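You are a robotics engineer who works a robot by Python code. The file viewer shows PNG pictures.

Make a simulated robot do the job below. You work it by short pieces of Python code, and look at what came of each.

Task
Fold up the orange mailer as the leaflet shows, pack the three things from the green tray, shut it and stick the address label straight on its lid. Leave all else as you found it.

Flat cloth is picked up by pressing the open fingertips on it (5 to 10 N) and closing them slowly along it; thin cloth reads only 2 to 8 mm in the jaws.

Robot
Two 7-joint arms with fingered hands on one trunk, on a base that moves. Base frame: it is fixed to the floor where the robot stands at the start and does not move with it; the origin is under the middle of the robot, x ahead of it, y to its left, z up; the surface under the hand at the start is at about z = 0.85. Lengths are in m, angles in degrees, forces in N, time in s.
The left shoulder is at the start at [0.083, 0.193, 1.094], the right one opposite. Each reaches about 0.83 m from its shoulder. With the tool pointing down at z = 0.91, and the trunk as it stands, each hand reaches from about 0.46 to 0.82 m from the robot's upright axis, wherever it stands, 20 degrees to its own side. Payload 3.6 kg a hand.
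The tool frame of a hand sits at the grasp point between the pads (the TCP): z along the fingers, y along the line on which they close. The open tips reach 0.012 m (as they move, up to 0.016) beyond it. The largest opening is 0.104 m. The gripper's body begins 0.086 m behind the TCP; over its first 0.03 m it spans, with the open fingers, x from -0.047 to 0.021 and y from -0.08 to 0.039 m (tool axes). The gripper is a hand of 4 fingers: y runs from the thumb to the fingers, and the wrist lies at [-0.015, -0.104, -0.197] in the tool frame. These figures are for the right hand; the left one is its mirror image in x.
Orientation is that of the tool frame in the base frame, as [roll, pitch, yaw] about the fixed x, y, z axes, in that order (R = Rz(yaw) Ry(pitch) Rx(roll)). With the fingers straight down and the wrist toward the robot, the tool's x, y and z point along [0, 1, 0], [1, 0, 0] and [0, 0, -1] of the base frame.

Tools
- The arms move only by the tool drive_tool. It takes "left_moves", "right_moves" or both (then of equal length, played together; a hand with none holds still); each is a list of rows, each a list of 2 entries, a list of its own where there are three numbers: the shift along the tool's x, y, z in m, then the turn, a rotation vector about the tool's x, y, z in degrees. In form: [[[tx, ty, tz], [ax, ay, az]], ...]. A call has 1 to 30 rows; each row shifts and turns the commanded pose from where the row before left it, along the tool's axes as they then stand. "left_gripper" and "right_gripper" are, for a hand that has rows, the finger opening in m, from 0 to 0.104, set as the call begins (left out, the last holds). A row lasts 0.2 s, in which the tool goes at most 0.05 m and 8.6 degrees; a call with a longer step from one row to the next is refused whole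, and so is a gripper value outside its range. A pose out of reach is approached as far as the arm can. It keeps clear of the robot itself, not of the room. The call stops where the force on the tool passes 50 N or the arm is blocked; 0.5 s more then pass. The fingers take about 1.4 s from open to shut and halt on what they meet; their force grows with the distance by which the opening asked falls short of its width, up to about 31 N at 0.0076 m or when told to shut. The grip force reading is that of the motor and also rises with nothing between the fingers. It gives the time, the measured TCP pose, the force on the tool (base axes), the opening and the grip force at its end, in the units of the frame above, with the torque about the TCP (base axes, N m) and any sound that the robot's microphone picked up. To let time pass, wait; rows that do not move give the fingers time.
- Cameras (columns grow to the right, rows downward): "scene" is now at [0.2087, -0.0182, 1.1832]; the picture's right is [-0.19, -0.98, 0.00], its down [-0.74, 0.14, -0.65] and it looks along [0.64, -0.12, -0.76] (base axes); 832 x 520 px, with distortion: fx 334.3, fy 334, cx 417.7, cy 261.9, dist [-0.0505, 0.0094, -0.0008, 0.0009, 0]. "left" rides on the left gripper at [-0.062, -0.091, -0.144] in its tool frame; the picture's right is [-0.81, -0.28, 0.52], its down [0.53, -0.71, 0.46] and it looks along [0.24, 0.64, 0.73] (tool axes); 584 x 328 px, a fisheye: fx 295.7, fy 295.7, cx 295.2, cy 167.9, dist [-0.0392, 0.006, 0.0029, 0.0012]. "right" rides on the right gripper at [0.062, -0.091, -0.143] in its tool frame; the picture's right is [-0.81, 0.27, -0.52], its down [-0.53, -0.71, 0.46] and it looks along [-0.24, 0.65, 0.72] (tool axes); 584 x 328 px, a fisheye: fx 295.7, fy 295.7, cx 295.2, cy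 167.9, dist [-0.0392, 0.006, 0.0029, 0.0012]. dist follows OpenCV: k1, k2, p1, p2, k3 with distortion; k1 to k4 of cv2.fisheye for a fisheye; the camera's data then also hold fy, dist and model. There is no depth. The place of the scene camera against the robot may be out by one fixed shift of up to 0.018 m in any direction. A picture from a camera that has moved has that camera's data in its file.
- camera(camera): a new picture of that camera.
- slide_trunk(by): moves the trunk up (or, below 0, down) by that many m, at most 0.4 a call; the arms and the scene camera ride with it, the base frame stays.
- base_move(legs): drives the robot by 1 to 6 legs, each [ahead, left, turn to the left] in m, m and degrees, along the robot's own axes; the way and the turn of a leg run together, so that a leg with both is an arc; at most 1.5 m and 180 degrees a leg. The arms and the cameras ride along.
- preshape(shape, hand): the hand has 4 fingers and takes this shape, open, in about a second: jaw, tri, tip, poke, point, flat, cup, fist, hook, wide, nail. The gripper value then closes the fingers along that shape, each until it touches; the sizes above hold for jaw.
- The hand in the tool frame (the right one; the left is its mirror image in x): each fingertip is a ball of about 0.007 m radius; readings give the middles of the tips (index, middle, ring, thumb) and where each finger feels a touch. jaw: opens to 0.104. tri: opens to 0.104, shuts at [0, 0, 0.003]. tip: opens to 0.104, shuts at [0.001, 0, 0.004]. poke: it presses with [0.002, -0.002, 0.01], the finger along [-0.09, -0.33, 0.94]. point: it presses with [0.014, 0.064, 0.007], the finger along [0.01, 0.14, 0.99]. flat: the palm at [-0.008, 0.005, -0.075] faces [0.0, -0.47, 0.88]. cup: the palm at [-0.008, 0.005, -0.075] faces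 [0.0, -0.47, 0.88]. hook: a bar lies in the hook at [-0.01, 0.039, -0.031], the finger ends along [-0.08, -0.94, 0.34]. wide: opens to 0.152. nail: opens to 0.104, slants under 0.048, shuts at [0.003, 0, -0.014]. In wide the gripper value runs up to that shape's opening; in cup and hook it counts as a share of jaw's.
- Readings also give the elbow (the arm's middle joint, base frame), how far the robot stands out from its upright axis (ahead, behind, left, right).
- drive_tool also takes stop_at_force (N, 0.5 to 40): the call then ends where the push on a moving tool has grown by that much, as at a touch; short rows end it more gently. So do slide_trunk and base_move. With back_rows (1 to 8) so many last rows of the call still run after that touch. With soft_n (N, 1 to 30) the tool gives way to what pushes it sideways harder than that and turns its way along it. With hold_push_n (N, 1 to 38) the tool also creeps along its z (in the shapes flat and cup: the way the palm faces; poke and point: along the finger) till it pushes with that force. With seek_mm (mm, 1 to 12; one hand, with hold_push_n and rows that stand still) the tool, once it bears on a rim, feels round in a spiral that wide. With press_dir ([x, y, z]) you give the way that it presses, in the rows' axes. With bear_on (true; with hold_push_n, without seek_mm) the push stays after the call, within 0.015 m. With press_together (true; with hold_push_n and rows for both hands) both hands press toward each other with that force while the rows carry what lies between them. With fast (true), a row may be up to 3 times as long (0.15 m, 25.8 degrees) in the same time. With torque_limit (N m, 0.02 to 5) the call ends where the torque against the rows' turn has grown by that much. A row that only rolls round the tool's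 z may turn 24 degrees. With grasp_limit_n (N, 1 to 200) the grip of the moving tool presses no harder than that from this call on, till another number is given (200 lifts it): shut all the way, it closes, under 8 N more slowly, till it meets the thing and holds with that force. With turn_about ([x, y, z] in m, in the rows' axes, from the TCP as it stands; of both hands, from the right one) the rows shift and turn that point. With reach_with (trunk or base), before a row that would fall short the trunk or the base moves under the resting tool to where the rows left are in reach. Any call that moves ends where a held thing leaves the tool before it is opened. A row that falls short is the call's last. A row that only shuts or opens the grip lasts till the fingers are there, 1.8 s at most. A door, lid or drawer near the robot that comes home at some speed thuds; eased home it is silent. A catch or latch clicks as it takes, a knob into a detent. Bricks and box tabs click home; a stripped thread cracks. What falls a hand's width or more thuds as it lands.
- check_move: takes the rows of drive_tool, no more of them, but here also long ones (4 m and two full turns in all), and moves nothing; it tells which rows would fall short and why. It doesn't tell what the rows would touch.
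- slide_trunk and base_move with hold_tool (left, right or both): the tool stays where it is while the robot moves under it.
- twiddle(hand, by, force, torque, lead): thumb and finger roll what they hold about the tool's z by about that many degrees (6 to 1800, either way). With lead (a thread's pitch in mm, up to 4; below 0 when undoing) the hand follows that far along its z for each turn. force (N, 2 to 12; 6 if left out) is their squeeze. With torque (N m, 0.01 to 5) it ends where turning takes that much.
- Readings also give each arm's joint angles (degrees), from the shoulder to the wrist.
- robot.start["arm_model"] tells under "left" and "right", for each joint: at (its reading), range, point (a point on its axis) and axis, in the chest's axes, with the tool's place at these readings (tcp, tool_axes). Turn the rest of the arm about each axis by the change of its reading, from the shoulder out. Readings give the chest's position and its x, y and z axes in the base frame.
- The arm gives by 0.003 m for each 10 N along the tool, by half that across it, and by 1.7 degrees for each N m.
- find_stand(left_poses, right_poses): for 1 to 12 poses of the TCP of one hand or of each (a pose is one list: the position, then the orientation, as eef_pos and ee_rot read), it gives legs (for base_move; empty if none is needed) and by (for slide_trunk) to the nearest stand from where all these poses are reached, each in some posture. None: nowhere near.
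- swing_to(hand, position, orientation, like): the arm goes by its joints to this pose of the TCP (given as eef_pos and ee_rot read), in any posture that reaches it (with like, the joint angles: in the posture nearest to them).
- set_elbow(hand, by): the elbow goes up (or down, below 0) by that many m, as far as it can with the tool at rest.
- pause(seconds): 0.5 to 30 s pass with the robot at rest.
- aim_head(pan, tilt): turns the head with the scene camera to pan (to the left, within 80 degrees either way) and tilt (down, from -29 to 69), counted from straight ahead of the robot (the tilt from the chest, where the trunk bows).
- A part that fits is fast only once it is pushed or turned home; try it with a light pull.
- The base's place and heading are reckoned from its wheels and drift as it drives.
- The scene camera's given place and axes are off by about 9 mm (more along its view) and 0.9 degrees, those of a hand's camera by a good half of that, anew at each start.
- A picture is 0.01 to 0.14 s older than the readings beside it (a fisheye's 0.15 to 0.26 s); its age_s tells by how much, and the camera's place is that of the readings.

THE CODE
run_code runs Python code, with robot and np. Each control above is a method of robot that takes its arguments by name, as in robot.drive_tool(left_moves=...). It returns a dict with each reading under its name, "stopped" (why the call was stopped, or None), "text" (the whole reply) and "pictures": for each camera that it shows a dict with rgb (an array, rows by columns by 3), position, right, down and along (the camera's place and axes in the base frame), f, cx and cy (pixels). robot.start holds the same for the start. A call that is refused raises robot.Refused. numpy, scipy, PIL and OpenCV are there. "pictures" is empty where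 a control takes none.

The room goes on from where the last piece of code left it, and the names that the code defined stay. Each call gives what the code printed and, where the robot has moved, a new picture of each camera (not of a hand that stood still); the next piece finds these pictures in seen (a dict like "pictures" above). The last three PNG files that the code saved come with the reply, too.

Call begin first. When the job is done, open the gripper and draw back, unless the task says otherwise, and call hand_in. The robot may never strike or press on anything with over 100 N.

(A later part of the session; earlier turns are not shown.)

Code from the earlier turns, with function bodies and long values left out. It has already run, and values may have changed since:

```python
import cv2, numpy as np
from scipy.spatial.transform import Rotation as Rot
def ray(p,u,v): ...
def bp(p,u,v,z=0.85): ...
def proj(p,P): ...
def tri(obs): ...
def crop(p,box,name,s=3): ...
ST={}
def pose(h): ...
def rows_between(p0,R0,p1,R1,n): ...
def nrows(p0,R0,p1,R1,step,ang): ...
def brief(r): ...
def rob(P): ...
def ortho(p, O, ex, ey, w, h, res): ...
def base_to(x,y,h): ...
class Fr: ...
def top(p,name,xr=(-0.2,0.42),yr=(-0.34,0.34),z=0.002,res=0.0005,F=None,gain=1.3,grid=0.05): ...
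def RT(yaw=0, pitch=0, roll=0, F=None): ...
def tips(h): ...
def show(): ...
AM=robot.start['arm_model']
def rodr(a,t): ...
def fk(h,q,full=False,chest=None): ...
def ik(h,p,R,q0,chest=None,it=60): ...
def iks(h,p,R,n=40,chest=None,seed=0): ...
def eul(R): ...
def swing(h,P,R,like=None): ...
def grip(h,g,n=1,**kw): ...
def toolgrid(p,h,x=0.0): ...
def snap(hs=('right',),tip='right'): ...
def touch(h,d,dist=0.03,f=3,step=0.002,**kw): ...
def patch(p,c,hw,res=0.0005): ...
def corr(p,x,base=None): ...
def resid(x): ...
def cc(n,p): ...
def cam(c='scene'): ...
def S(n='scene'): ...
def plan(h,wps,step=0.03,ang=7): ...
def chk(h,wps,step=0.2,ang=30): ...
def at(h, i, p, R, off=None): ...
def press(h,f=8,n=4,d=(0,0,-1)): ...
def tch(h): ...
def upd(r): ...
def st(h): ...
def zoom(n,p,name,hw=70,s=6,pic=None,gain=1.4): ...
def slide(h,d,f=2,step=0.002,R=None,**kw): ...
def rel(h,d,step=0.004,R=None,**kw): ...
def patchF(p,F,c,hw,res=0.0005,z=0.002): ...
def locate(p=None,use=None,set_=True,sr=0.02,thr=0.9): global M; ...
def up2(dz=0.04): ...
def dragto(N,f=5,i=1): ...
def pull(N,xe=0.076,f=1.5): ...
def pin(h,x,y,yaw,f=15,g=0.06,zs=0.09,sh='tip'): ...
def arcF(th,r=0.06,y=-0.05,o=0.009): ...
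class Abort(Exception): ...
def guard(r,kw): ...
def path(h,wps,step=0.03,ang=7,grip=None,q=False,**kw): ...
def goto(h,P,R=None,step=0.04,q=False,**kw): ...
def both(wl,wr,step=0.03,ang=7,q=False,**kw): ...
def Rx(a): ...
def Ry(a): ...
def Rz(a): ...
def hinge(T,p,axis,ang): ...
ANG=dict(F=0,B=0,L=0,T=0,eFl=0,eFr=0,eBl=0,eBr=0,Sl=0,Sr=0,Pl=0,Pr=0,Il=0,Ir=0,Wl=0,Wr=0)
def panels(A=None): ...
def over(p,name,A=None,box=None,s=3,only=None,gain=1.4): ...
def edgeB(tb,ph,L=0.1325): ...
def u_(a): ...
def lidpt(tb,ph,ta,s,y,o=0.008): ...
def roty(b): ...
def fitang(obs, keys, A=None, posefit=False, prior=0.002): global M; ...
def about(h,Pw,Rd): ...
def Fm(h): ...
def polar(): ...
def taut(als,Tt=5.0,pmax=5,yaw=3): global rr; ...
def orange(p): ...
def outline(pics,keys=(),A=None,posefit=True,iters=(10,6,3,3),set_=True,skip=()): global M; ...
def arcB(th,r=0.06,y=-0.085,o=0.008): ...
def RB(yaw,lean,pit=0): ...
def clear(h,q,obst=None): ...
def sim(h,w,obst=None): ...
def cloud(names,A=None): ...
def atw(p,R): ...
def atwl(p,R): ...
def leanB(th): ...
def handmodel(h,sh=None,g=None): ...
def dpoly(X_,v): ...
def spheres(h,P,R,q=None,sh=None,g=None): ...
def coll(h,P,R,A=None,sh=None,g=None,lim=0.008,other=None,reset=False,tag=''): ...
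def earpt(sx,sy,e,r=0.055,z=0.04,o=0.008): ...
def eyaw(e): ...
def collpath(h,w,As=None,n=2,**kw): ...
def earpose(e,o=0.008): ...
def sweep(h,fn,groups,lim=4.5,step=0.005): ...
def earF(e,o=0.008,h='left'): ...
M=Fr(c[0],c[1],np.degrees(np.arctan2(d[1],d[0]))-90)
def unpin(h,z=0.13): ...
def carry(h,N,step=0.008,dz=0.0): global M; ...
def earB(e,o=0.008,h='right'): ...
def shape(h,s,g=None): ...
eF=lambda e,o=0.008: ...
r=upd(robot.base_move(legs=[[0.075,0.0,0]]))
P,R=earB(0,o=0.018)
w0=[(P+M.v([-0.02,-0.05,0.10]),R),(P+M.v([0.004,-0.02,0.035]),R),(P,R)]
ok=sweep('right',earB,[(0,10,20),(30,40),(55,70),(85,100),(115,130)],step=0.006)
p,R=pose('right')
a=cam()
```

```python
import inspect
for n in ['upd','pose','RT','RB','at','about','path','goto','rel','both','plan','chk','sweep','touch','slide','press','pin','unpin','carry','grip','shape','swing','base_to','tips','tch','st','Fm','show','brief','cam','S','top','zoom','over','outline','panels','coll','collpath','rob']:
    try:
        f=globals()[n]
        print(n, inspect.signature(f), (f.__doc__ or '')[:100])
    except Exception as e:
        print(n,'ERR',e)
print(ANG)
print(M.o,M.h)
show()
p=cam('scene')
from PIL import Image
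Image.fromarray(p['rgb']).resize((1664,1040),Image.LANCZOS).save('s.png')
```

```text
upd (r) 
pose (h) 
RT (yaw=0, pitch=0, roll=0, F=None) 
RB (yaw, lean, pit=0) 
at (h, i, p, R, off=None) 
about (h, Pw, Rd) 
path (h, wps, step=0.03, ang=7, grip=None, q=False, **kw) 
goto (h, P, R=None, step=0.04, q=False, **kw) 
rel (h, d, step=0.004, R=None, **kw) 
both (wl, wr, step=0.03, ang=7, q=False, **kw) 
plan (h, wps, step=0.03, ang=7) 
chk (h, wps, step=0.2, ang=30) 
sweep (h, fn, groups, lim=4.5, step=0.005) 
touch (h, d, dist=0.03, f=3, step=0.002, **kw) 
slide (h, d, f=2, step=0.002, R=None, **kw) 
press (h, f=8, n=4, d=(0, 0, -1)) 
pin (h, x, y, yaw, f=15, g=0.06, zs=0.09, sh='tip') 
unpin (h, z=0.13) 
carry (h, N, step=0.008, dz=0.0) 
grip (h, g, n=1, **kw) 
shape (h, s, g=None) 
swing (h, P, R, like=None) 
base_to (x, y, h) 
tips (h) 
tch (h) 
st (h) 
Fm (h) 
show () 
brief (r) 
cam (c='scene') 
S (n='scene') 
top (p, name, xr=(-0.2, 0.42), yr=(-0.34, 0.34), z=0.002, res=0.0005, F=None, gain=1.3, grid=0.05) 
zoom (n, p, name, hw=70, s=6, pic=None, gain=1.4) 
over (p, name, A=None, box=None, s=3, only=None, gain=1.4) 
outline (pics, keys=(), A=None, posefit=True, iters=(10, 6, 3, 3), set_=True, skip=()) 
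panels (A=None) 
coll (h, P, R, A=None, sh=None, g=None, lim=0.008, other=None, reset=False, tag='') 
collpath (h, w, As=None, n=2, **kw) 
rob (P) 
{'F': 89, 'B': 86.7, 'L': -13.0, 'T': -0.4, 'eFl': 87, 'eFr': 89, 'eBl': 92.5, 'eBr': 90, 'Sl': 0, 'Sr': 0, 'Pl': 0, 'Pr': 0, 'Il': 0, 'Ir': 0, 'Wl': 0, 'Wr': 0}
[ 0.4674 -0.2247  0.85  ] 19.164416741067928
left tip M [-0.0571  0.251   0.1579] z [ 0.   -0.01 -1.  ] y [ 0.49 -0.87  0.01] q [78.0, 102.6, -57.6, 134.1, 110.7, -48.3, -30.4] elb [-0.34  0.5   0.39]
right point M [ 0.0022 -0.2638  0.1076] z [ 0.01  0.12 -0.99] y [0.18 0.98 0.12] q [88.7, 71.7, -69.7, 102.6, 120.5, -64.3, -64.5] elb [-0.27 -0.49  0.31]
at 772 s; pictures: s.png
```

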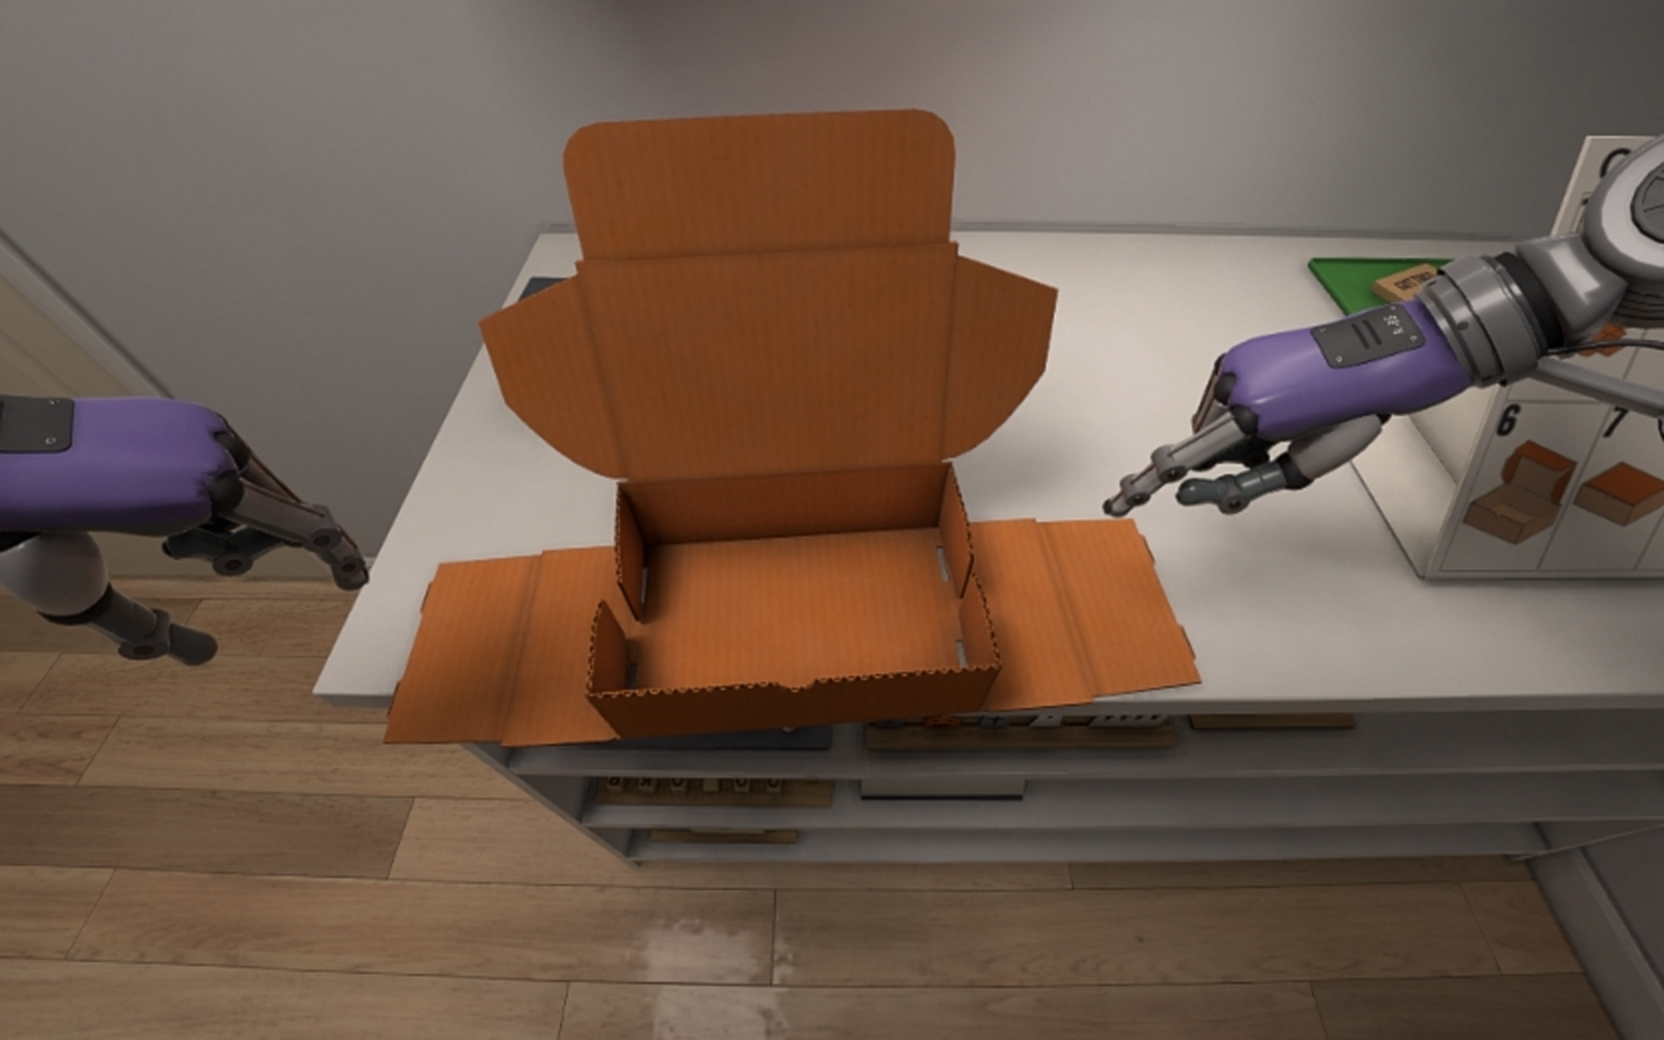

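```python
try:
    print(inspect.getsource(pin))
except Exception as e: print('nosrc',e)
import dis
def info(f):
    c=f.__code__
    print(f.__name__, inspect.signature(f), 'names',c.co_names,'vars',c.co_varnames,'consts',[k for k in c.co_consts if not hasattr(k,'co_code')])
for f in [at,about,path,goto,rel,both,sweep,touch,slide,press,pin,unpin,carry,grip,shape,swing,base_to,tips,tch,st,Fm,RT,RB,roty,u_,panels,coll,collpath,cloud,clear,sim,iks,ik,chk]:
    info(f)
print(list(panels().keys()))
for k,v in panels().items(): print(k,np.round(np.array(v),4).tolist())
```

```text
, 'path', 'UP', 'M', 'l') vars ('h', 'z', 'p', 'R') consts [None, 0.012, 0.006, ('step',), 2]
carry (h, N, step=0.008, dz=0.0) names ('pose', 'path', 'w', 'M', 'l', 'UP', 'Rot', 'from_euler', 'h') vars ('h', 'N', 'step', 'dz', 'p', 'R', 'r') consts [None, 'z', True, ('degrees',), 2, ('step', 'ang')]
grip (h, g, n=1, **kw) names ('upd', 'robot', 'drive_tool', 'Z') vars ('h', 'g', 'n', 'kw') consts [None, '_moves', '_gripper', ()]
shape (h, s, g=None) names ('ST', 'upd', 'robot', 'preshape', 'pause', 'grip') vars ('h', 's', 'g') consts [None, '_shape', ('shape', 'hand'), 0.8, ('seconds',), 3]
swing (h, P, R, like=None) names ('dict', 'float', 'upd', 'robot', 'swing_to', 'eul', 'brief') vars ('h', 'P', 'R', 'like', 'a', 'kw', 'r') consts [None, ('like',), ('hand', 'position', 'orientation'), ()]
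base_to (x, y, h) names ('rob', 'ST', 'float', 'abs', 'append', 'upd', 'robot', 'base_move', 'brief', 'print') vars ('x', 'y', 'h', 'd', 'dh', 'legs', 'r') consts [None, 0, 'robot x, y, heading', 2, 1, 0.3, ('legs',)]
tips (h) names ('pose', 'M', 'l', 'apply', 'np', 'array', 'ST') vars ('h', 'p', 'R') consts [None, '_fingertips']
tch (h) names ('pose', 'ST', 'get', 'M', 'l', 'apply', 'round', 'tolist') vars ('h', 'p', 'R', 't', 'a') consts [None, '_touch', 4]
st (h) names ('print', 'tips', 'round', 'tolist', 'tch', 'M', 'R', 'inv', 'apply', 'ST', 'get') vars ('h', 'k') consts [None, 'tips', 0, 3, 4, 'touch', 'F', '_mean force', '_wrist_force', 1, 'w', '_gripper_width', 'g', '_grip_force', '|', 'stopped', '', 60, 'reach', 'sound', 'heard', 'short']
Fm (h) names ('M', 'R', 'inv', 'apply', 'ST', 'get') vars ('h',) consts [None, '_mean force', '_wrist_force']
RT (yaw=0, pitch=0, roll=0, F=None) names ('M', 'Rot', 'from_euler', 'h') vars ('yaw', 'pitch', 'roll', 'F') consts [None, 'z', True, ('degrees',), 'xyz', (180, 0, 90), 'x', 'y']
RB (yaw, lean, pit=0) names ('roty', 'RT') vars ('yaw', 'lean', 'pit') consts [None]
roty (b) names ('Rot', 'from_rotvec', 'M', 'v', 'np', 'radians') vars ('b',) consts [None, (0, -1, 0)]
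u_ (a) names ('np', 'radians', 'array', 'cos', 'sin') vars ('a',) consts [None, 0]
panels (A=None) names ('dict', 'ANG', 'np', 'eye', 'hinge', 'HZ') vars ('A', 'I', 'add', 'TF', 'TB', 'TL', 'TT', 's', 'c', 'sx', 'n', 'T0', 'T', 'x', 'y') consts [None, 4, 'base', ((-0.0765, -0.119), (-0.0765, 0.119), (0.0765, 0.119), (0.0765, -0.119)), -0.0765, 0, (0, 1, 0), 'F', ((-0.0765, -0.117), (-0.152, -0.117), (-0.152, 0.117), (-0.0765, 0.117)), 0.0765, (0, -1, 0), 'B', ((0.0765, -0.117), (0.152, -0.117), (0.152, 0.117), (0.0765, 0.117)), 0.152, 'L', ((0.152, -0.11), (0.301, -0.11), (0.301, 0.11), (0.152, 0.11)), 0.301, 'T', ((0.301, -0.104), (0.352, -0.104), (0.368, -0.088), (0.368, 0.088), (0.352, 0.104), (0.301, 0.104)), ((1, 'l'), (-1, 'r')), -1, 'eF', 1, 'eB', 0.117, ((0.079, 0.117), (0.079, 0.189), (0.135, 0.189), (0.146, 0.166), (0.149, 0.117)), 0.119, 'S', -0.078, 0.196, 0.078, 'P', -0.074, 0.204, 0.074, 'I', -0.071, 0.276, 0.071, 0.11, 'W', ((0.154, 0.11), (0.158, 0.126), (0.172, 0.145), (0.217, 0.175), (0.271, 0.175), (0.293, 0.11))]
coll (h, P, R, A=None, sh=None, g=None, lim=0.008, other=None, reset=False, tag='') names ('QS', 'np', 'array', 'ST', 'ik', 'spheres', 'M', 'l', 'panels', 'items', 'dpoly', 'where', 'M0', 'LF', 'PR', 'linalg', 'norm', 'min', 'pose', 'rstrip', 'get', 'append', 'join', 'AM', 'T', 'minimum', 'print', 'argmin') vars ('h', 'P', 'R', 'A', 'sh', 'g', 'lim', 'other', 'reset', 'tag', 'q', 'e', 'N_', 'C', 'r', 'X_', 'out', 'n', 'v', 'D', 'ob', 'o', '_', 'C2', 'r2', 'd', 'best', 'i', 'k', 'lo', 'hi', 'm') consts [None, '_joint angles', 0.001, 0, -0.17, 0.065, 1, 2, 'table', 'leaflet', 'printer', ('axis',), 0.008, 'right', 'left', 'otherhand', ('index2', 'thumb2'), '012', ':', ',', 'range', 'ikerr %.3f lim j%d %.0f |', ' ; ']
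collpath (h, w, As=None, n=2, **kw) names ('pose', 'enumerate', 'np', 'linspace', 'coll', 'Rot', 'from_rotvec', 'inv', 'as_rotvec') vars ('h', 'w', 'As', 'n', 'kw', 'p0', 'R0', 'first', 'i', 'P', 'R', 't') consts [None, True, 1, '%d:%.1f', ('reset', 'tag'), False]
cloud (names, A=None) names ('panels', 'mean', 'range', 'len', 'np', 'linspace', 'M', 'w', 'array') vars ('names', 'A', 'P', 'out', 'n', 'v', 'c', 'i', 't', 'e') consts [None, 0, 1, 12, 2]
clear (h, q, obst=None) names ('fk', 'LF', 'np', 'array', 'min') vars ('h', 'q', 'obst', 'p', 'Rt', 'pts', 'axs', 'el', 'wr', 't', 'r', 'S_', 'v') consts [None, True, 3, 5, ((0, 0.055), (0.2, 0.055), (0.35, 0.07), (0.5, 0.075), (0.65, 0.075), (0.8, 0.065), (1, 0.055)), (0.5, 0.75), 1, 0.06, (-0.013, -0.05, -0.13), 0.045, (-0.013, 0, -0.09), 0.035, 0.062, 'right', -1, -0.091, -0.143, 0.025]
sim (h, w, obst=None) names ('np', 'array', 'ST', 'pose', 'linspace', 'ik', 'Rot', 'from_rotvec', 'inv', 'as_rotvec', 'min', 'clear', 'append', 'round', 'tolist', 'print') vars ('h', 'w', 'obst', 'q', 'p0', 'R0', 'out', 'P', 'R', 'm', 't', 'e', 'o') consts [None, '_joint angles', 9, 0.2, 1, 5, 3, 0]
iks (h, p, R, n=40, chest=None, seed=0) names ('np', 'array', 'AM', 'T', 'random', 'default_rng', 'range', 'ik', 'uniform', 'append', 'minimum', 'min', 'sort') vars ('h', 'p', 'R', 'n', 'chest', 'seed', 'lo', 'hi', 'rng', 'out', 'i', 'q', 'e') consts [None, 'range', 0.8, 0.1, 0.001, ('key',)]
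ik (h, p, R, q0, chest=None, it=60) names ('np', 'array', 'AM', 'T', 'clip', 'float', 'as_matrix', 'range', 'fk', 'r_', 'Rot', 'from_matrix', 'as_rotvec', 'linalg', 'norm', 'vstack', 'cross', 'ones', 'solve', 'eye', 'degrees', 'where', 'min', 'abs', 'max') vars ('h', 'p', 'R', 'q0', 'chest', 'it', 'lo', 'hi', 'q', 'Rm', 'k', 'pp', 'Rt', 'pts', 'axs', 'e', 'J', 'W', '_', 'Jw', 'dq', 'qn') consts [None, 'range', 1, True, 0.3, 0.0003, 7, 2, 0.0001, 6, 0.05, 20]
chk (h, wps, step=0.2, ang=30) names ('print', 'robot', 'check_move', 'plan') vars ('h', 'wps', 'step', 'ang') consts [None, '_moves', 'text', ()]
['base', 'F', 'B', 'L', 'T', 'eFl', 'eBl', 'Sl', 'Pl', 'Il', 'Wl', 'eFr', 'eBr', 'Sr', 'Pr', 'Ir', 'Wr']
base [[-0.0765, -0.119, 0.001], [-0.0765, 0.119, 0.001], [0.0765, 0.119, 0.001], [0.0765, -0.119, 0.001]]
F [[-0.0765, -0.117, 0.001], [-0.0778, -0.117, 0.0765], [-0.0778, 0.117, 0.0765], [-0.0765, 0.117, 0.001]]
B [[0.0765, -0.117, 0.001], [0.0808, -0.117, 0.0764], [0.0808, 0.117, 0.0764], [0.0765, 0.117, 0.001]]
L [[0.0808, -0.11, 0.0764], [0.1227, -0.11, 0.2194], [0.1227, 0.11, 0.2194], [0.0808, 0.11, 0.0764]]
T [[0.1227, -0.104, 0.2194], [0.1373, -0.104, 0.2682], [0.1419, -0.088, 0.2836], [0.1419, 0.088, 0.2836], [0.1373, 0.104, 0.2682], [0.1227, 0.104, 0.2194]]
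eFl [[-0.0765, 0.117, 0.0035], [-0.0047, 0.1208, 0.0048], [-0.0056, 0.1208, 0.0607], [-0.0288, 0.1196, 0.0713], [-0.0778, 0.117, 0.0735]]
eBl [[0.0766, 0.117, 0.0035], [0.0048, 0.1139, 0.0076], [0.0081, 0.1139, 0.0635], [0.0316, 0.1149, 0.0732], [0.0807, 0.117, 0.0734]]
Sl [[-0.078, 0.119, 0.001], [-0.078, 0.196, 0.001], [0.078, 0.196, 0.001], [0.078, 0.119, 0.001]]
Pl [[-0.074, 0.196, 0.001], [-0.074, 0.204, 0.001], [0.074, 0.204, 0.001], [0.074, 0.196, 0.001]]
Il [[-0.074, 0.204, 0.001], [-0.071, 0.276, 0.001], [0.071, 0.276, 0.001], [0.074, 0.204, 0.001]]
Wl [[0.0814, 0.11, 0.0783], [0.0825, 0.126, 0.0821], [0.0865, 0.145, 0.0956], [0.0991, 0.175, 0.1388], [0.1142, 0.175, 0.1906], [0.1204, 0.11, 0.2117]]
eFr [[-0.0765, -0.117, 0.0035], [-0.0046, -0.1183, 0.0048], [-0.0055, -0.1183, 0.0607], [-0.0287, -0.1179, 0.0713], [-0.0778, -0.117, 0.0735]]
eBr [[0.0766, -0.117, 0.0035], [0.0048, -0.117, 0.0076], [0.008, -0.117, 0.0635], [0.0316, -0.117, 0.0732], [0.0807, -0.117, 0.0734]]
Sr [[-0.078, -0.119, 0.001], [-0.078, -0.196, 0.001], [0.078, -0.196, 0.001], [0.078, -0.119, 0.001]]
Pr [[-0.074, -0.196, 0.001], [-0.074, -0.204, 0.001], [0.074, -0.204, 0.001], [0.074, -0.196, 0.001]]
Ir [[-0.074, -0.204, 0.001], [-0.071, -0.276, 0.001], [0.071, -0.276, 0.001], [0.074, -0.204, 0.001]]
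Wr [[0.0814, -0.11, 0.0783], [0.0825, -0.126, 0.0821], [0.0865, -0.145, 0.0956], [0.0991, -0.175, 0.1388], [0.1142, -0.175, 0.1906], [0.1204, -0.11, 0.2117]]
at 772 s; pictures: none, as the robot has not moved
```

```python
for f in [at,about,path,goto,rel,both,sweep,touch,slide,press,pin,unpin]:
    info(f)
print([k for k in ST.keys()])
print(M.l(np.array(ST['base_pose'][:2]+[0.85])) if 'base_pose' in ST else '')
over(p,'o.png')
```

```text
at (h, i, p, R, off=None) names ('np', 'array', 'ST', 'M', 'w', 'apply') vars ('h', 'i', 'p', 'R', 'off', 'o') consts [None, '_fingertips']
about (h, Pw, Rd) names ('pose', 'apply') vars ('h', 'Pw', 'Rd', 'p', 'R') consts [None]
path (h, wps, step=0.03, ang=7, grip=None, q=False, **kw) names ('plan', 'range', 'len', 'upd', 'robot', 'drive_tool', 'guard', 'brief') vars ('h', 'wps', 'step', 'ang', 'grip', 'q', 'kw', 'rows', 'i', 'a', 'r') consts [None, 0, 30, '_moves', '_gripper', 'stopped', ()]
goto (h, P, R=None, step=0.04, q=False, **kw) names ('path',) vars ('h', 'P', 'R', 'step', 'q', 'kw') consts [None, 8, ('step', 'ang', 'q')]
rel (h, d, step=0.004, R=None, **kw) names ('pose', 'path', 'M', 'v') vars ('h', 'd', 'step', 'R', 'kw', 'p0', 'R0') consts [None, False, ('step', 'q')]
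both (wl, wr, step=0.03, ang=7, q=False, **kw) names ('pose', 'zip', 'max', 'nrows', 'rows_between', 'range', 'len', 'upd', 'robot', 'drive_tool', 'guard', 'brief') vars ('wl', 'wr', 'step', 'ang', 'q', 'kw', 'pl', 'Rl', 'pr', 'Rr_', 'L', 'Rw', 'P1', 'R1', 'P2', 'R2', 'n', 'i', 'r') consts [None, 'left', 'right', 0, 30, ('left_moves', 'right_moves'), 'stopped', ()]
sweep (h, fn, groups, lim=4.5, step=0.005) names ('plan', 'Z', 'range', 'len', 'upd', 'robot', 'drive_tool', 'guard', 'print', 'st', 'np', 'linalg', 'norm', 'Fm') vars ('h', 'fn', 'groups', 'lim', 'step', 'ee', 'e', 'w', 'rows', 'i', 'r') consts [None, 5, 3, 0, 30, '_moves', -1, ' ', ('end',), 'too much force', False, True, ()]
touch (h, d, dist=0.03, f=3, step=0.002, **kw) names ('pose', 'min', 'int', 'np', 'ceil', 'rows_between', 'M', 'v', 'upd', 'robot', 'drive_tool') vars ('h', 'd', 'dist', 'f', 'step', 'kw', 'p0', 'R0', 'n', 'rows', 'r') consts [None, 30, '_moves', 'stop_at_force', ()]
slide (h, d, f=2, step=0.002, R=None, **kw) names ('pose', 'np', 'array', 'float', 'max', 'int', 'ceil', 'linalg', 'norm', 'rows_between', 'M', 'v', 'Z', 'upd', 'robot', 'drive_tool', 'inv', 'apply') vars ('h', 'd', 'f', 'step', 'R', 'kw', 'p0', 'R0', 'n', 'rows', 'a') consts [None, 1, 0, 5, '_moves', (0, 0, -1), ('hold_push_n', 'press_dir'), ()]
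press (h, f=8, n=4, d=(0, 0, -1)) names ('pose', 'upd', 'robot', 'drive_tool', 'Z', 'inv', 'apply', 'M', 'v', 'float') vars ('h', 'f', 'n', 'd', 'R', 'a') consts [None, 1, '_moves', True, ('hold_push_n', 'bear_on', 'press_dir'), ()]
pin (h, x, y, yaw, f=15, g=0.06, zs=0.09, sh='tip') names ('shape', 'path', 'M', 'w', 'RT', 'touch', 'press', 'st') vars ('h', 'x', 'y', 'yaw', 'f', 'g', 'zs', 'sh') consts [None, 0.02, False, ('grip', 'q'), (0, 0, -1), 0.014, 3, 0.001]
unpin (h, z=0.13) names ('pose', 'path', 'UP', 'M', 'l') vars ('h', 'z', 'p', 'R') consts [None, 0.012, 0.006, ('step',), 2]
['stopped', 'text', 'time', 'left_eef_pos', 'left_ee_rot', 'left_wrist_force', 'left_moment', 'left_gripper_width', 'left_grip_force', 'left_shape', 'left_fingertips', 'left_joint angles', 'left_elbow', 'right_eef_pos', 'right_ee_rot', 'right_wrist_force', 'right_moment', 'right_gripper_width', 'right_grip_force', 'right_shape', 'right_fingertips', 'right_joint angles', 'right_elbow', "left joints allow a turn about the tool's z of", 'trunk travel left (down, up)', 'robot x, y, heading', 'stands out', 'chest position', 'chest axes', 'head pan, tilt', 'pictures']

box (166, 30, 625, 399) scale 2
at 772 s; pictures: o.png
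```

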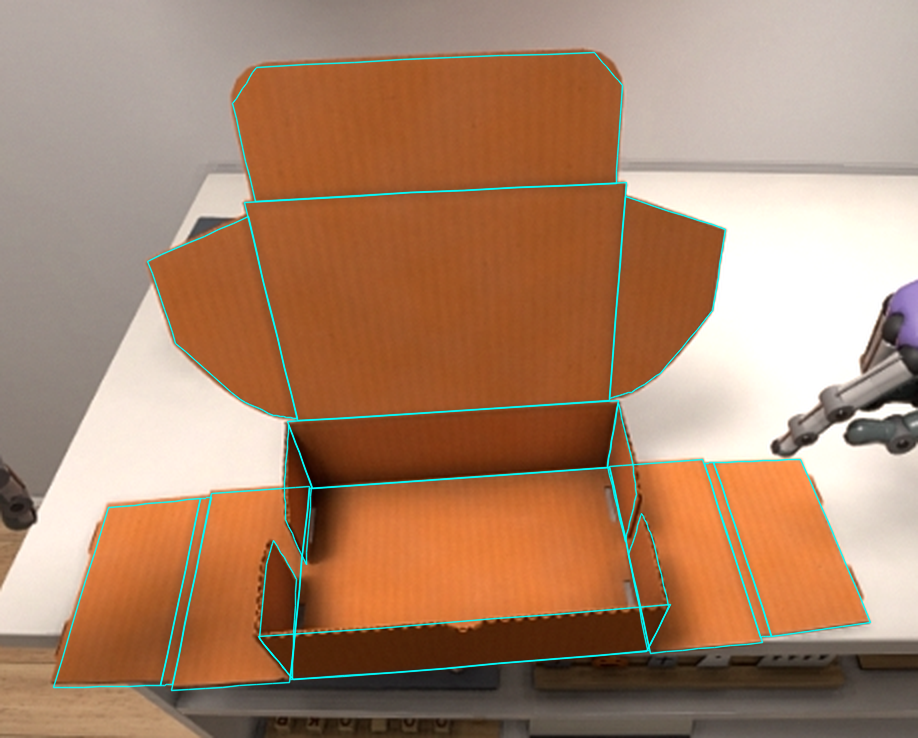

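```python
print(ST['right_fingertips'])
OFFP={'right':np.array(ST['right_fingertips'][0])}
OFFP['left']=OFFP['right']*[-1,1,1]
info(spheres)
def PT(h,p,yaw,pit,lean=0):
    return at(h,0,np.array(p),RB(yaw,lean,pit),off=OFFP[h])
W=[((-0.10,0.30,0.06),-50,40),((-0.085,0.29,-0.025),-50,42),((-0.055,0.256,-0.025),-50,42),((-0.052,0.25,0.012),-50,42),((-0.04,0.235,0.045),-65,42),((-0.035,0.205,0.085),-75,42),((-0.03,0.165,0.115),-80,42),((-0.03,0.125,0.13),-80,40),((-0.03,0.085,0.125),-80,30),((-0.03,0.065,0.09),-80,15),((-0.03,0.07,0.06),-80,5)]
As=[0,0,2,12,25,45,65,85,90,90,90]
for i,((p_,y_,t_),a_) in enumerate(zip(W,As)):
    P,R=PT('left',p_,y_,t_)
    A=dict(ANG); A['Sl']=a_
    if i==8:A['Pl']=40
    if i==9:A['Pl']=90
    if i==10:A['Pl']=90;A['Il']=30
    coll('left',P,R,A,sh='point',reset=(i==0),tag=str(i))
sim('left',[PT('left',*w) for w in W])
chk('left',[PT('left',*w) for w in W])
```

```text
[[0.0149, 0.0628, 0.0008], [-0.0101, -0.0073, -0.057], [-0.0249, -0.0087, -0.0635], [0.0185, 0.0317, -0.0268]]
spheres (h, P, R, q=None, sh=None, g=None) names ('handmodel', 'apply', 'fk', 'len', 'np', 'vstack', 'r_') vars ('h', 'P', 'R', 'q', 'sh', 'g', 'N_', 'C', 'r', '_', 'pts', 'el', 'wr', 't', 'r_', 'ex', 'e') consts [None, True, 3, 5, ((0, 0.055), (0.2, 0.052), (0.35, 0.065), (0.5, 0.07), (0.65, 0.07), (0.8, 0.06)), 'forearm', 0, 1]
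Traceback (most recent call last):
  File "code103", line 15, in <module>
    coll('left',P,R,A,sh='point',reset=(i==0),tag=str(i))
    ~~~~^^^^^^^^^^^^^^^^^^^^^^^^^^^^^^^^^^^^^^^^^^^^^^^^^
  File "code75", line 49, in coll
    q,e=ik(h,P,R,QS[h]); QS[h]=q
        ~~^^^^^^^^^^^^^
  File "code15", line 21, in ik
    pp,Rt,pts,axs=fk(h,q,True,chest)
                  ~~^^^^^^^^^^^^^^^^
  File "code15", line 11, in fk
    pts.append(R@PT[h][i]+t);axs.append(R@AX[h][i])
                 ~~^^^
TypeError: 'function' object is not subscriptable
at 772 s; pictures: none, as the robot has not moved
```

```python
PNT=PT
print(AM['left'].keys() if isinstance(AM['left'],dict) else AM['left'])
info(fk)
PT={h:np.array(AM[h]['point']) for h in ('left','right')}
for h in ('left','right'):
    pp,Rt=fk(h,np.array(ST[h+'_joint angles']))[:2]
    print(pp-pose(h)[0])
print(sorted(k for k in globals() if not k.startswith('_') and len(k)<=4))
```

```text
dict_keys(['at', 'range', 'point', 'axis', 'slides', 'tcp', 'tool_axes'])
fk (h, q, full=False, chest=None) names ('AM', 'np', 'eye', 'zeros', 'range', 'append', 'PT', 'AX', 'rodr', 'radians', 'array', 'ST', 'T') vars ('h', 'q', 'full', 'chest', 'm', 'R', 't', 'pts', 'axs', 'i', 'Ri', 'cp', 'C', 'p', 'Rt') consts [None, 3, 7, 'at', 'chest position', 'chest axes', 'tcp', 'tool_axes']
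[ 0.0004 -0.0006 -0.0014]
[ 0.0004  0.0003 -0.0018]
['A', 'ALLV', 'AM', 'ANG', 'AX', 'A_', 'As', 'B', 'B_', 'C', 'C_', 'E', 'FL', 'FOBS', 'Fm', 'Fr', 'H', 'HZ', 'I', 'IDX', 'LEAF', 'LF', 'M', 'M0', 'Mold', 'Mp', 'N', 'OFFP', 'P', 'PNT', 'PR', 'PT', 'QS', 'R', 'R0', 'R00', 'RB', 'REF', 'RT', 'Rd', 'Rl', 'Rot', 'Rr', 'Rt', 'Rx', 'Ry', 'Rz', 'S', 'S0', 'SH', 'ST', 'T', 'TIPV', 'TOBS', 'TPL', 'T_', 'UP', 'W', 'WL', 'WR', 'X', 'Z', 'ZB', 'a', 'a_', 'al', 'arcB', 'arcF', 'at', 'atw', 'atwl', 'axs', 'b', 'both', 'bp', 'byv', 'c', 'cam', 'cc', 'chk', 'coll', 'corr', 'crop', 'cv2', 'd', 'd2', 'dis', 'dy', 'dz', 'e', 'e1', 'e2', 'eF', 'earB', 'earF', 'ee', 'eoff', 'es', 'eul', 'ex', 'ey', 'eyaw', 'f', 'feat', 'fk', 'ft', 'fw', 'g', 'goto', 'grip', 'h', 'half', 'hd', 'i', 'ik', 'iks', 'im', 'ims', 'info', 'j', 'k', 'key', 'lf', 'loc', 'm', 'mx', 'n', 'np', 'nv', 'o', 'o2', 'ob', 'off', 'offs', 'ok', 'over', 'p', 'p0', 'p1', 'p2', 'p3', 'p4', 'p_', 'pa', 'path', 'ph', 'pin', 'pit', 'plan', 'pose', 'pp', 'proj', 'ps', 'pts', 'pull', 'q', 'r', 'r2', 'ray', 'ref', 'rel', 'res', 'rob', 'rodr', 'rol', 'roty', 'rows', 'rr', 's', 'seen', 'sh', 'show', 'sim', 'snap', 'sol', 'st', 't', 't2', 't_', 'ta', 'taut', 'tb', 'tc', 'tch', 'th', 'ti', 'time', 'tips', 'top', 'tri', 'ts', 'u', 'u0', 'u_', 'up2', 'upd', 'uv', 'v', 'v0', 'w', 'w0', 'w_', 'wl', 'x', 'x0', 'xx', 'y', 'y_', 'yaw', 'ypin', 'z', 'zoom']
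at 772 s; pictures: none, as the robot has not moved
```

```python
for i,((p_,y_,t_),a_) in enumerate(zip(W,As)):
    P,R=PNT('left',p_,y_,t_)
    A=dict(ANG); A['Sl']=a_
    if i==8:A['Pl']=40
    if i==9:A['Pl']=90
    if i==10:A['Pl']=90;A['Il']=30
    coll('left',P,R,A,sh='point',reset=(i==0),tag=str(i))
sim('left',[PNT('left',*w) for w in W])
chk('left',[PNT('left',*w) for w in W])
N_,C_,r_=handmodel('left','point',None) if handmodel.__code__.co_argcount==3 else handmodel('left','point')
for a,b,c in zip(N_,C_,r_): print(a,np.round(b,3),c)
```

```text
0 ikerr 0.000 lim j3 3 | 
1 ikerr 0.029 lim j2 0 | 
2 ikerr 0.061 lim j1 0 | Il:index 3
3 ikerr 0.037 lim j2 0 | Il:index -6,index2 -0
4 ikerr 0.050 lim j1 0 | Il:index -6,index2 -3
5 ikerr 0.083 lim j1 0 | Il:index -5,index2 -6
6 ikerr 0.053 lim j3 0 | Il:index -7,index2 -7
7 ikerr 0.043 lim j3 0 | Il:index -1,index2 -6
8 ikerr 0.000 lim j5 0 | Il:index2 -2
9 ikerr 0.000 lim j3 6 | Il:index2 5
10 ikerr 0.000 lim j3 4 | eFl:thumb 3,thumb2 2 ; Sl:thumb -1,thumb2 -4,middle 1 ; Pl:thumb -1,thumb2 -4,middle 1 ; Il:index2 -2,thumb 6,thumb2 -3,middle 4
(np.float64(0.758), np.float64(0.0), [138.0, 130.0, -144.0, 103.0, 158.0, -56.0, -117.0])
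(np.float64(0.845), np.float64(0.029), [168.0, 147.0, -147.0, 87.0, 129.0, -73.0, -107.0])
(np.float64(0.843), np.float64(0.061), [170.0, 147.0, -147.0, 93.0, 124.0, -67.0, -102.0])
(np.float64(0.822), np.float64(0.037), [168.0, 147.0, -147.0, 100.0, 125.0, -64.0, -97.0])
(np.float64(0.817), np.float64(0.05), [170.0, 140.0, -147.0, 100.0, 126.0, -73.0, -93.0])
(np.float64(0.815), np.float64(0.083), [170.0, 128.0, -147.0, 105.0, 134.0, -69.0, -92.0])
(np.float64(0.747), np.float64(0.053), [142.0, 95.0, -147.0, 111.0, 164.0, -51.0, -115.0])
(np.float64(0.709), np.float64(0.043), [143.0, 92.0, -147.0, 117.0, 164.0, -42.0, -111.0])
(np.float64(0.657), np.float64(0.0), [49.0, 81.0, -48.0, 119.0, 144.0, -37.0, -85.0])
(np.float64(0.621), np.float64(0.0), [63.0, 76.0, -56.0, 124.0, 108.0, -41.0, -49.0])
(np.float64(0.611), np.float64(0.0), [67.0, 72.0, -59.0, 125.0, 93.0, -49.0, -35.0])
left hand would fall short: row 3, 4, 5, 6, 7, 8, 9, 10, 11, 12 (row 3: joint 2, 3 at its end (1 is at the shoulder); short by 0.029 m and 1.0 degrees; another posture of the arm reaches the last pose; with reach_with the robot looks for a place from which the rows are in reach)
left fingertips at the last pose, as now bent (base frame): [[0.416, -0.137, 0.905], [0.403, -0.095, 0.953], [0.415, -0.084, 0.961], [0.381, -0.075, 0.9]]
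index0 [-0.009  0.033 -0.08 ] 0.01
index0 [-0.01   0.038 -0.07 ] 0.0095
index0 [-0.01   0.043 -0.06 ] 0.009000000000000001
index0 [-0.011  0.048 -0.051] 0.0085
index0 [-0.012  0.053 -0.041] 0.008
index1 [-0.012  0.053 -0.041] 0.008
index1 [-0.012  0.055 -0.035] 0.00775
index1 [-0.012  0.056 -0.029] 0.0075
index1 [-0.013  0.058 -0.023] 0.00725
index1 [-0.013  0.06  -0.017] 0.007
index2 [-0.013  0.06  -0.017] 0.007
index2 [-0.013  0.061 -0.013] 0.006875
index2 [-0.013  0.062 -0.008] 0.00675
index2 [-0.013  0.062 -0.004] 0.006625
index2 [-0.014  0.063  0.   ] 0.0065
thumb0 [-0.008 -0.026 -0.098] 0.013
thumb0 [-0.01  -0.024 -0.086] 0.01275
thumb0 [-0.011 -0.022 -0.073] 0.0125
thumb0 [-0.012 -0.021 -0.06 ] 0.01225
thumb0 [-0.014 -0.019 -0.048] 0.012
thumb1 [-0.014 -0.019 -0.048] 0.012
thumb1 [-0.015 -0.012 -0.043] 0.011125
thumb1 [-0.016 -0.006 -0.038] 0.01025
thumb1 [-0.016  0.001 -0.032] 0.009375000000000001
thumb1 [-0.017  0.008 -0.027] 0.0085
thumb2 [-0.017  0.008 -0.027] 0.0085
thumb2 [-0.017  0.014 -0.027] 0.008125
thumb2 [-0.018  0.02  -0.026] 0.00775
thumb2 [-0.018  0.026 -0.026] 0.0073750000000000005
thumb2 [-0.018  0.032 -0.026] 0.007
middle0 [ 0.011  0.035 -0.078] 0.01
middle0 [ 0.011  0.031 -0.066] 0.0095
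middle0 [ 0.01   0.028 -0.054] 0.009000000000000001
middle0 [ 0.01   0.024 -0.043] 0.0085
middle0 [ 0.01   0.02  -0.031] 0.008
middle1 [ 0.01   0.02  -0.031] 0.008
middle1 [ 0.01   0.014 -0.033] 0.00775
middle1 [ 0.01   0.008 -0.036] 0.0075
middle1 [ 0.01   0.001 -0.038] 0.00725
middle1 [ 0.01  -0.005 -0.04 ] 0.007
middle2 [ 0.01  -0.005 -0.04 ] 0.007
middle2 [ 0.01  -0.006 -0.044] 0.006875
middle2 [ 0.01  -0.006 -0.048] 0.00675
middle2 [ 0.01  -0.007 -0.053] 0.006625
middle2 [ 0.01  -0.007 -0.057] 0.0065
ring0 [ 0.031  0.033 -0.08 ] 0.01
ring0 [ 0.03   0.029 -0.069] 0.0095
ring0 [ 0.03   0.025 -0.058] 0.009000000000000001
ring0 [ 0.029  0.021 -0.048] 0.0085
ring0 [ 0.028  0.017 -0.037] 0.008
ring1 [ 0.028  0.017 -0.037] 0.008
ring1 [ 0.028  0.011 -0.039] 0.00775
ring1 [ 0.027  0.005 -0.041] 0.0075
ring1 [ 0.026 -0.001 -0.043] 0.00725
ring1 [ 0.026 -0.007 -0.045] 0.007
ring2 [ 0.026 -0.007 -0.045] 0.007
ring2 [ 0.026 -0.008 -0.05 ] 0.006875
ring2 [ 0.026 -0.009 -0.054] 0.00675
ring2 [ 0.025 -0.01  -0.058] 0.006625
ring2 [ 0.025 -0.011 -0.063] 0.0065
palm [ 0.03   0.022 -0.09 ] 0.017
palm [ 0.03   0.007 -0.099] 0.017
palm [ 0.03  -0.008 -0.108] 0.017
palm [ 0.03  -0.023 -0.117] 0.017
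palm [ 0.03  -0.038 -0.126] 0.017
palm [ 0.012  0.022 -0.09 ] 0.017
palm [ 0.012  0.007 -0.099] 0.017
palm [ 0.012 -0.008 -0.108] 0.017
palm [ 0.012 -0.023 -0.117] 0.017
palm [ 0.012 -0.038 -0.126] 0.017
palm [-0.006  0.022 -0.09 ] 0.017
palm [-0.006  0.007 -0.099] 0.017
palm [-0.006 -0.008 -0.108] 0.017
palm [-0.006 -0.023 -0.117] 0.017
palm [-0.006 -0.038 -0.126] 0.017
cuff [ 0.015 -0.058 -0.142] 0.036
cuff [ 0.015 -0.08  -0.17 ] 0.04
wrist [ 0.015 -0.104 -0.197] 0.053
at 772 s; pictures: scene
```

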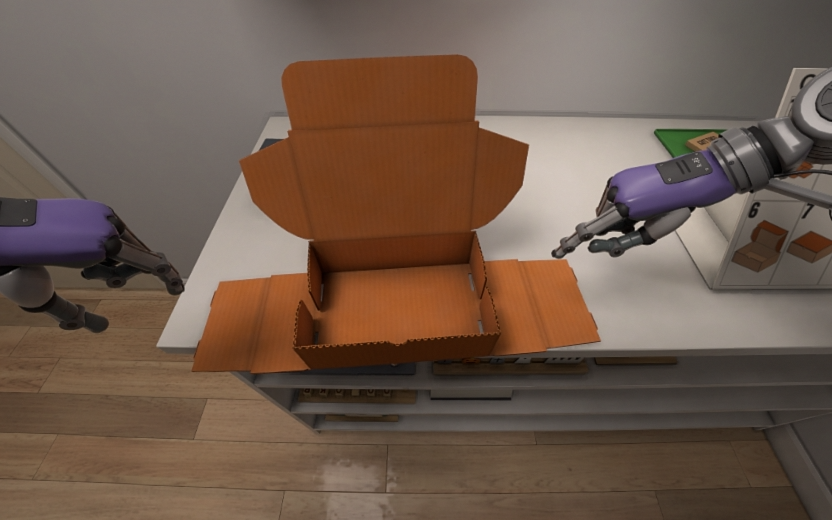

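```python
rx=ST['robot x, y, heading']; print(rx, M.l(np.array([rx[0],rx[1],0.85])), ST['trunk travel left (down, up)'], ST['chest position'])
print(AM['left']['range'])
def margin(h,q):
    lo,hi=np.array(AM[h]['range']).T
    m=np.minimum(q-lo,hi-q); return m.min(), int(m.argmin())+1
def trial(h,wps,sh,q0=None,n=3):
    # sh: shift of robot in M axes (dx,dy,dz)
    q=np.array(ST[h+'_joint angles']) if q0 is None else np.array(q0,float)
    s=M.v(np.array(sh,float)); p0,R0=pose(h); worst=0; mm=(999,0); qs=[]
    for P,R in wps:
        P=P-s
        for t in np.linspace(0,1,n+1)[1:]:
            q,e=ik(h,p0+(P-p0)*t,Rot.from_rotvec((R*R0.inv()).as_rotvec()*t)*R0,q)
        worst=max(worst,e); mm=min(mm,margin(h,q)); p0,R0=P,R; qs.append(np.round(q))
    return round(float(worst),3),(round(float(mm[0])),mm[1]),qs
wl=[PNT('left',*w) for w in W]+[(M.w([0,0.116,0.04]),RT(-88,0)),(M.w([0,0.095,0.07]),RT(-88,30))]
wr=[(M.w([0,-0.045,0.1]),RT(60)),(M.w([0,-0.045,0.01]),RT(60))]
for dx in (-0.08,-0.14,-0.2):
  for dy in (0,0.08,0.16):
    for dz in (0,-0.1):
        a=trial('left',wl,(dx,dy,dz)); b=trial('right',wr,(dx,dy,dz))
        print(dx,dy,dz,a[:2],b[:2])
```

```text
[0.0739, -0.3532, 14.6] [-0.4139  0.0078  0.    ] [-0.435, 0.101] [0.1164, -0.3455, 1.2114]
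[[-66.0, 170.0], [-23.0, 147.0], [-147.0, 147.0], [2.0, 144.0], [-164.0, 164.0], [-115.0, 115.0], [-172.0, 172.0]]
-0.08 0 0 (0.144, (0, 1)) (0.0, (40, 4))
-0.08 0 -0.1 (0.061, (0, 3)) (0.0, (40, 4))
-0.08 0.08 0 (0.178, (0, 3)) (0.0, (40, 4))
-0.08 0.08 -0.1 (0.082, (0, 3)) (0.0, (39, 4))
-0.08 0.16 0 (0.18, (0, 3)) (0.0, (43, 4))
-0.08 0.16 -0.1 (0.096, (0, 3)) (0.0, (43, 4))
-0.14 0 0 (0.183, (0, 3)) (0.0, (51, 2))
-0.14 0 -0.1 (0.093, (0, 3)) (0.0, (51, 6))
-0.14 0.08 0 (0.18, (0, 3)) (0.0, (56, 4))
-0.14 0.08 -0.1 (0.099, (0, 3)) (0.0, (48, 6))
-0.14 0.16 0 (0.0, (3, 5)) (0.0, (55, 6))
-0.14 0.16 -0.1 (0.096, (0, 3)) (0.0, (45, 6))
-0.2 0 0 (0.183, (0, 3)) (0.0, (41, 2))
-0.2 0 -0.1 (0.113, (0, 3)) (0.0, (44, 2))
-0.2 0.08 0 (0.164, (0, 3)) (0.0, (50, 2))
-0.2 0.08 -0.1 (0.104, (0, 3)) (0.0, (46, 6))
-0.2 0.16 0 (0.0, (6, 5)) (0.0, (51, 6))
-0.2 0.16 -0.1 (0.0, (20, 5)) (0.0, (42, 6))
at 772 s; pictures: none, as the robot has not moved
```

```python
def best(h,P,R,sh,good=True):
    s=M.v(np.array(sh,float))
    out=[]
    lo,hi=np.array(AM[h]['range']).T
    rng=np.random.default_rng(0)
    for q0 in ([40,60,-50,100,120,-50,-60],[10,40,-20,100,140,-50,-90],[70,90,-70,110,110,-50,-40],[0,30,0,100,150,-60,-100],[20,60,-30,100,-30,50,90],[20,30,-10,100,-20,60,90]):
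        q,e=ik(h,P-s,R,np.array(q0,float))
        if e<0.002: out.append((round(float(margin(h,q)[0])),np.round(q).astype(int).tolist()))
    out.sort(reverse=True)
    return out[:2]
for sh in [(0,0,0),(-0.1,0,0),(-0.1,0.1,0),(-0.1,0.1,-0.1),(-0.18,0.12,-0.1)]:
    print(sh)
    for w in [((-0.055,0.256,-0.025),-50,35),((-0.03,0.165,0.115),-70,35),((-0.03,0.065,0.09),-80,15)]:
        print('  ',w,best('left',*PNT('left',*w),sh))
    print('   jaw',best('left',M.w([0,0.116,0.04]),RT(-88,0),sh),best('left',M.w([0,0.095,0.07]),RT(-88,30),sh))
```

```text
(0, 0, 0)
   ((-0.055, 0.256, -0.025), -50, 35) [(46, [-20, 48, 16, 97, -37, 48, 69]), (41, [-25, 62, 7, 97, -11, 42, 50])]
   ((-0.03, 0.165, 0.115), -70, 35) [(29, [-13, 68, 18, 115, -38, 47, 90]), (29, [-28, 79, 24, 115, -21, 41, 75])]
   ((-0.03, 0.065, 0.09), -80, 15) [(20, [73, 77, -67, 124, 110, -38, -50]), (20, [53, 74, -44, 124, 105, -44, -47])]
   jaw [(28, [77, 62, -66, 116, 93, -58, -40]), (28, [69, 60, -56, 116, -90, 62, 140])] [(34, [51, 62, -41, 110, -55, 50, 106]), (34, [49, 61, -39, 110, 123, -51, -73])]
(-0.1, 0, 0)
   ((-0.055, 0.256, -0.025), -50, 35) [(59, [7, 61, -11, 85, -22, 42, 65]), (59, [5, 52, 1, 85, -41, 48, 77])]
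   ((-0.03, 0.165, 0.115), -70, 35) [(49, [36, 69, -24, 95, -38, 51, 93]), (49, [32, 64, -15, 95, -46, 55, 98])]
   ((-0.03, 0.065, 0.09), -80, 15) [(43, [78, 62, -62, 101, 113, -51, -56]), (43, [69, 59, -50, 101, -72, 56, 126])]
   jaw [(48, [82, 48, -63, 90, 97, -67, -52]), (44, [80, 48, -60, 90, -84, 68, 128])] [(52, [66, 48, -45, 84, -57, 63, 104]), (50, [64, 46, -40, 84, -60, 65, 105])]
(-0.1, 0.1, 0)
   ((-0.055, 0.256, -0.025), -50, 35) [(45, [10, 57, -18, 99, -32, 25, 72]), (45, [7, 51, -10, 99, -48, 30, 84])]
   ((-0.03, 0.165, 0.115), -70, 35) [(38, [48, 64, -39, 106, -50, 36, 107]), (38, [45, 62, -34, 106, 126, -38, -71])]
   ((-0.03, 0.065, 0.09), -80, 15) [(40, [79, 49, -64, 104, 96, -48, -37]), (40, [75, 48, -58, 104, 93, -52, -37])]
   jaw [(50, [85, 36, -66, 89, 89, -65, -40]), (49, [83, 35, -64, 89, 87, -66, -40])] [(57, [72, 39, -54, 87, -64, 53, 113]), (57, [70, 38, -51, 87, -66, 54, 114])]
(-0.1, 0.1, -0.1)
   ((-0.055, 0.256, -0.025), -50, 35) [(28, [-1, 73, -6, 116, -23, 16, 77]), (28, [-2, 67, 0, 116, -43, 20, 95])]
   ((-0.03, 0.165, 0.115), -70, 35) [(30, [59, 70, -37, 114, -54, 38, 124]), (30, [57, 69, -35, 114, -55, 39, 125])]
   ((-0.03, 0.065, 0.09), -80, 15) [(36, [88, 50, -58, 108, 99, -58, -27]), (36, [84, 48, -52, 108, 96, -61, -27])]
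   jaw [(40, [93, 36, -61, 93, 92, -75, -33]), (40, [92, 36, -60, 93, 92, -75, -33])] [(50, [79, 41, -48, 94, 112, -58, -51]), (50, [78, 41, -48, 94, 112, -58, -51])]
(-0.18, 0.12, -0.1)
   ((-0.055, 0.256, -0.025), -50, 35) [(40, [37, 67, -34, 104, -43, 19, 100]), (40, [33, 64, -27, 104, -53, 22, 107])]
   ((-0.03, 0.165, 0.115), -70, 35) [(49, [69, 53, -37, 95, 115, -50, -52]), (47, [74, 56, -45, 95, -59, 46, 125])]
   ((-0.03, 0.065, 0.09), -80, 15) [(51, [92, 37, -57, 85, 100, -64, -38]), (51, [92, 36, -56, 85, 100, -64, -38])]
   jaw [(42, [121, 25, -105, 65, -49, 57, 124]), (40, [102, 24, -68, 65, -81, 74, 132])] [(52, [90, 29, -54, 68, -62, 63, 117]), (51, [89, 29, -53, 68, -63, 64, 117])]
at 772 s; pictures: none, as the robot has not moved
```

```python
r=upd(robot.base_move(legs=[[-0.10,0.02,0]])); brief(r)
p_,R_=pose('left')
goto('left',M.w([-0.2,0.38,0.24]),R_)
shape('left','point')
P,R=PNT('left',(-0.16,0.36,0.2),-50,35)
print(best('left',P,R,(0,0,0)))
swing('left',P,R,like=[10,70,-11,100,-30,45,70])
show()
p=cam('scene'); outline([p]); print(M.o,M.h); over(p,'o.png')
```

```text
t774
 l p[0.2297, -0.0134, 1.0066] r[179.9, -0.1, 48.4] F[0.2, -0.6, -0.3] w0.0571 g0.1
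 r p[0.4553, -0.4778, 0.9563] r[172.9, -0.6, -171.3] F[0.8, -0.6, 0.1] w0.0001 g0.1
[(33, [-21, 43, 63, 111, 129, -75, -67]), (33, [-23, 44, 63, 111, 130, -73, -68])]
t784
 l p[0.1609, 0.1021, 1.0159] r[145.2, 0.2, 59.1] F[0.3, 0.2, 0.4] w0.0000 g0.1
 r p[0.4543, -0.4796, 0.9577] r[172.9, -0.6, -171.3] F[0.0, -0.3, 0.6] w0.0001 g0.0
left point M [-0.1822  0.4093  0.1659] z [ 0.36 -0.44 -0.82] y [ 0.53 -0.63  0.57] q [-20.7, 43.3, 63.0, 111.1, -51.7, 74.7, 113.4] elb [-0.56  0.46  0.2 ]
right point M [-0.096  -0.2365  0.1077] z [ 0.01  0.12 -0.99] y [0.18 0.98 0.12] q [88.0, 71.6, -68.8, 102.7, 120.2, -64.5, -64.3] elb [-0.38 -0.46  0.31]
{} pose [-0.4  0.6 -0.2] n [238] med 0.33
[ 0.4668 -0.2243  0.85  ] 18.975972994235377
box (204, 0, 616, 331) scale 3
at 784 s; pictures: scene, right, left, o.png
```

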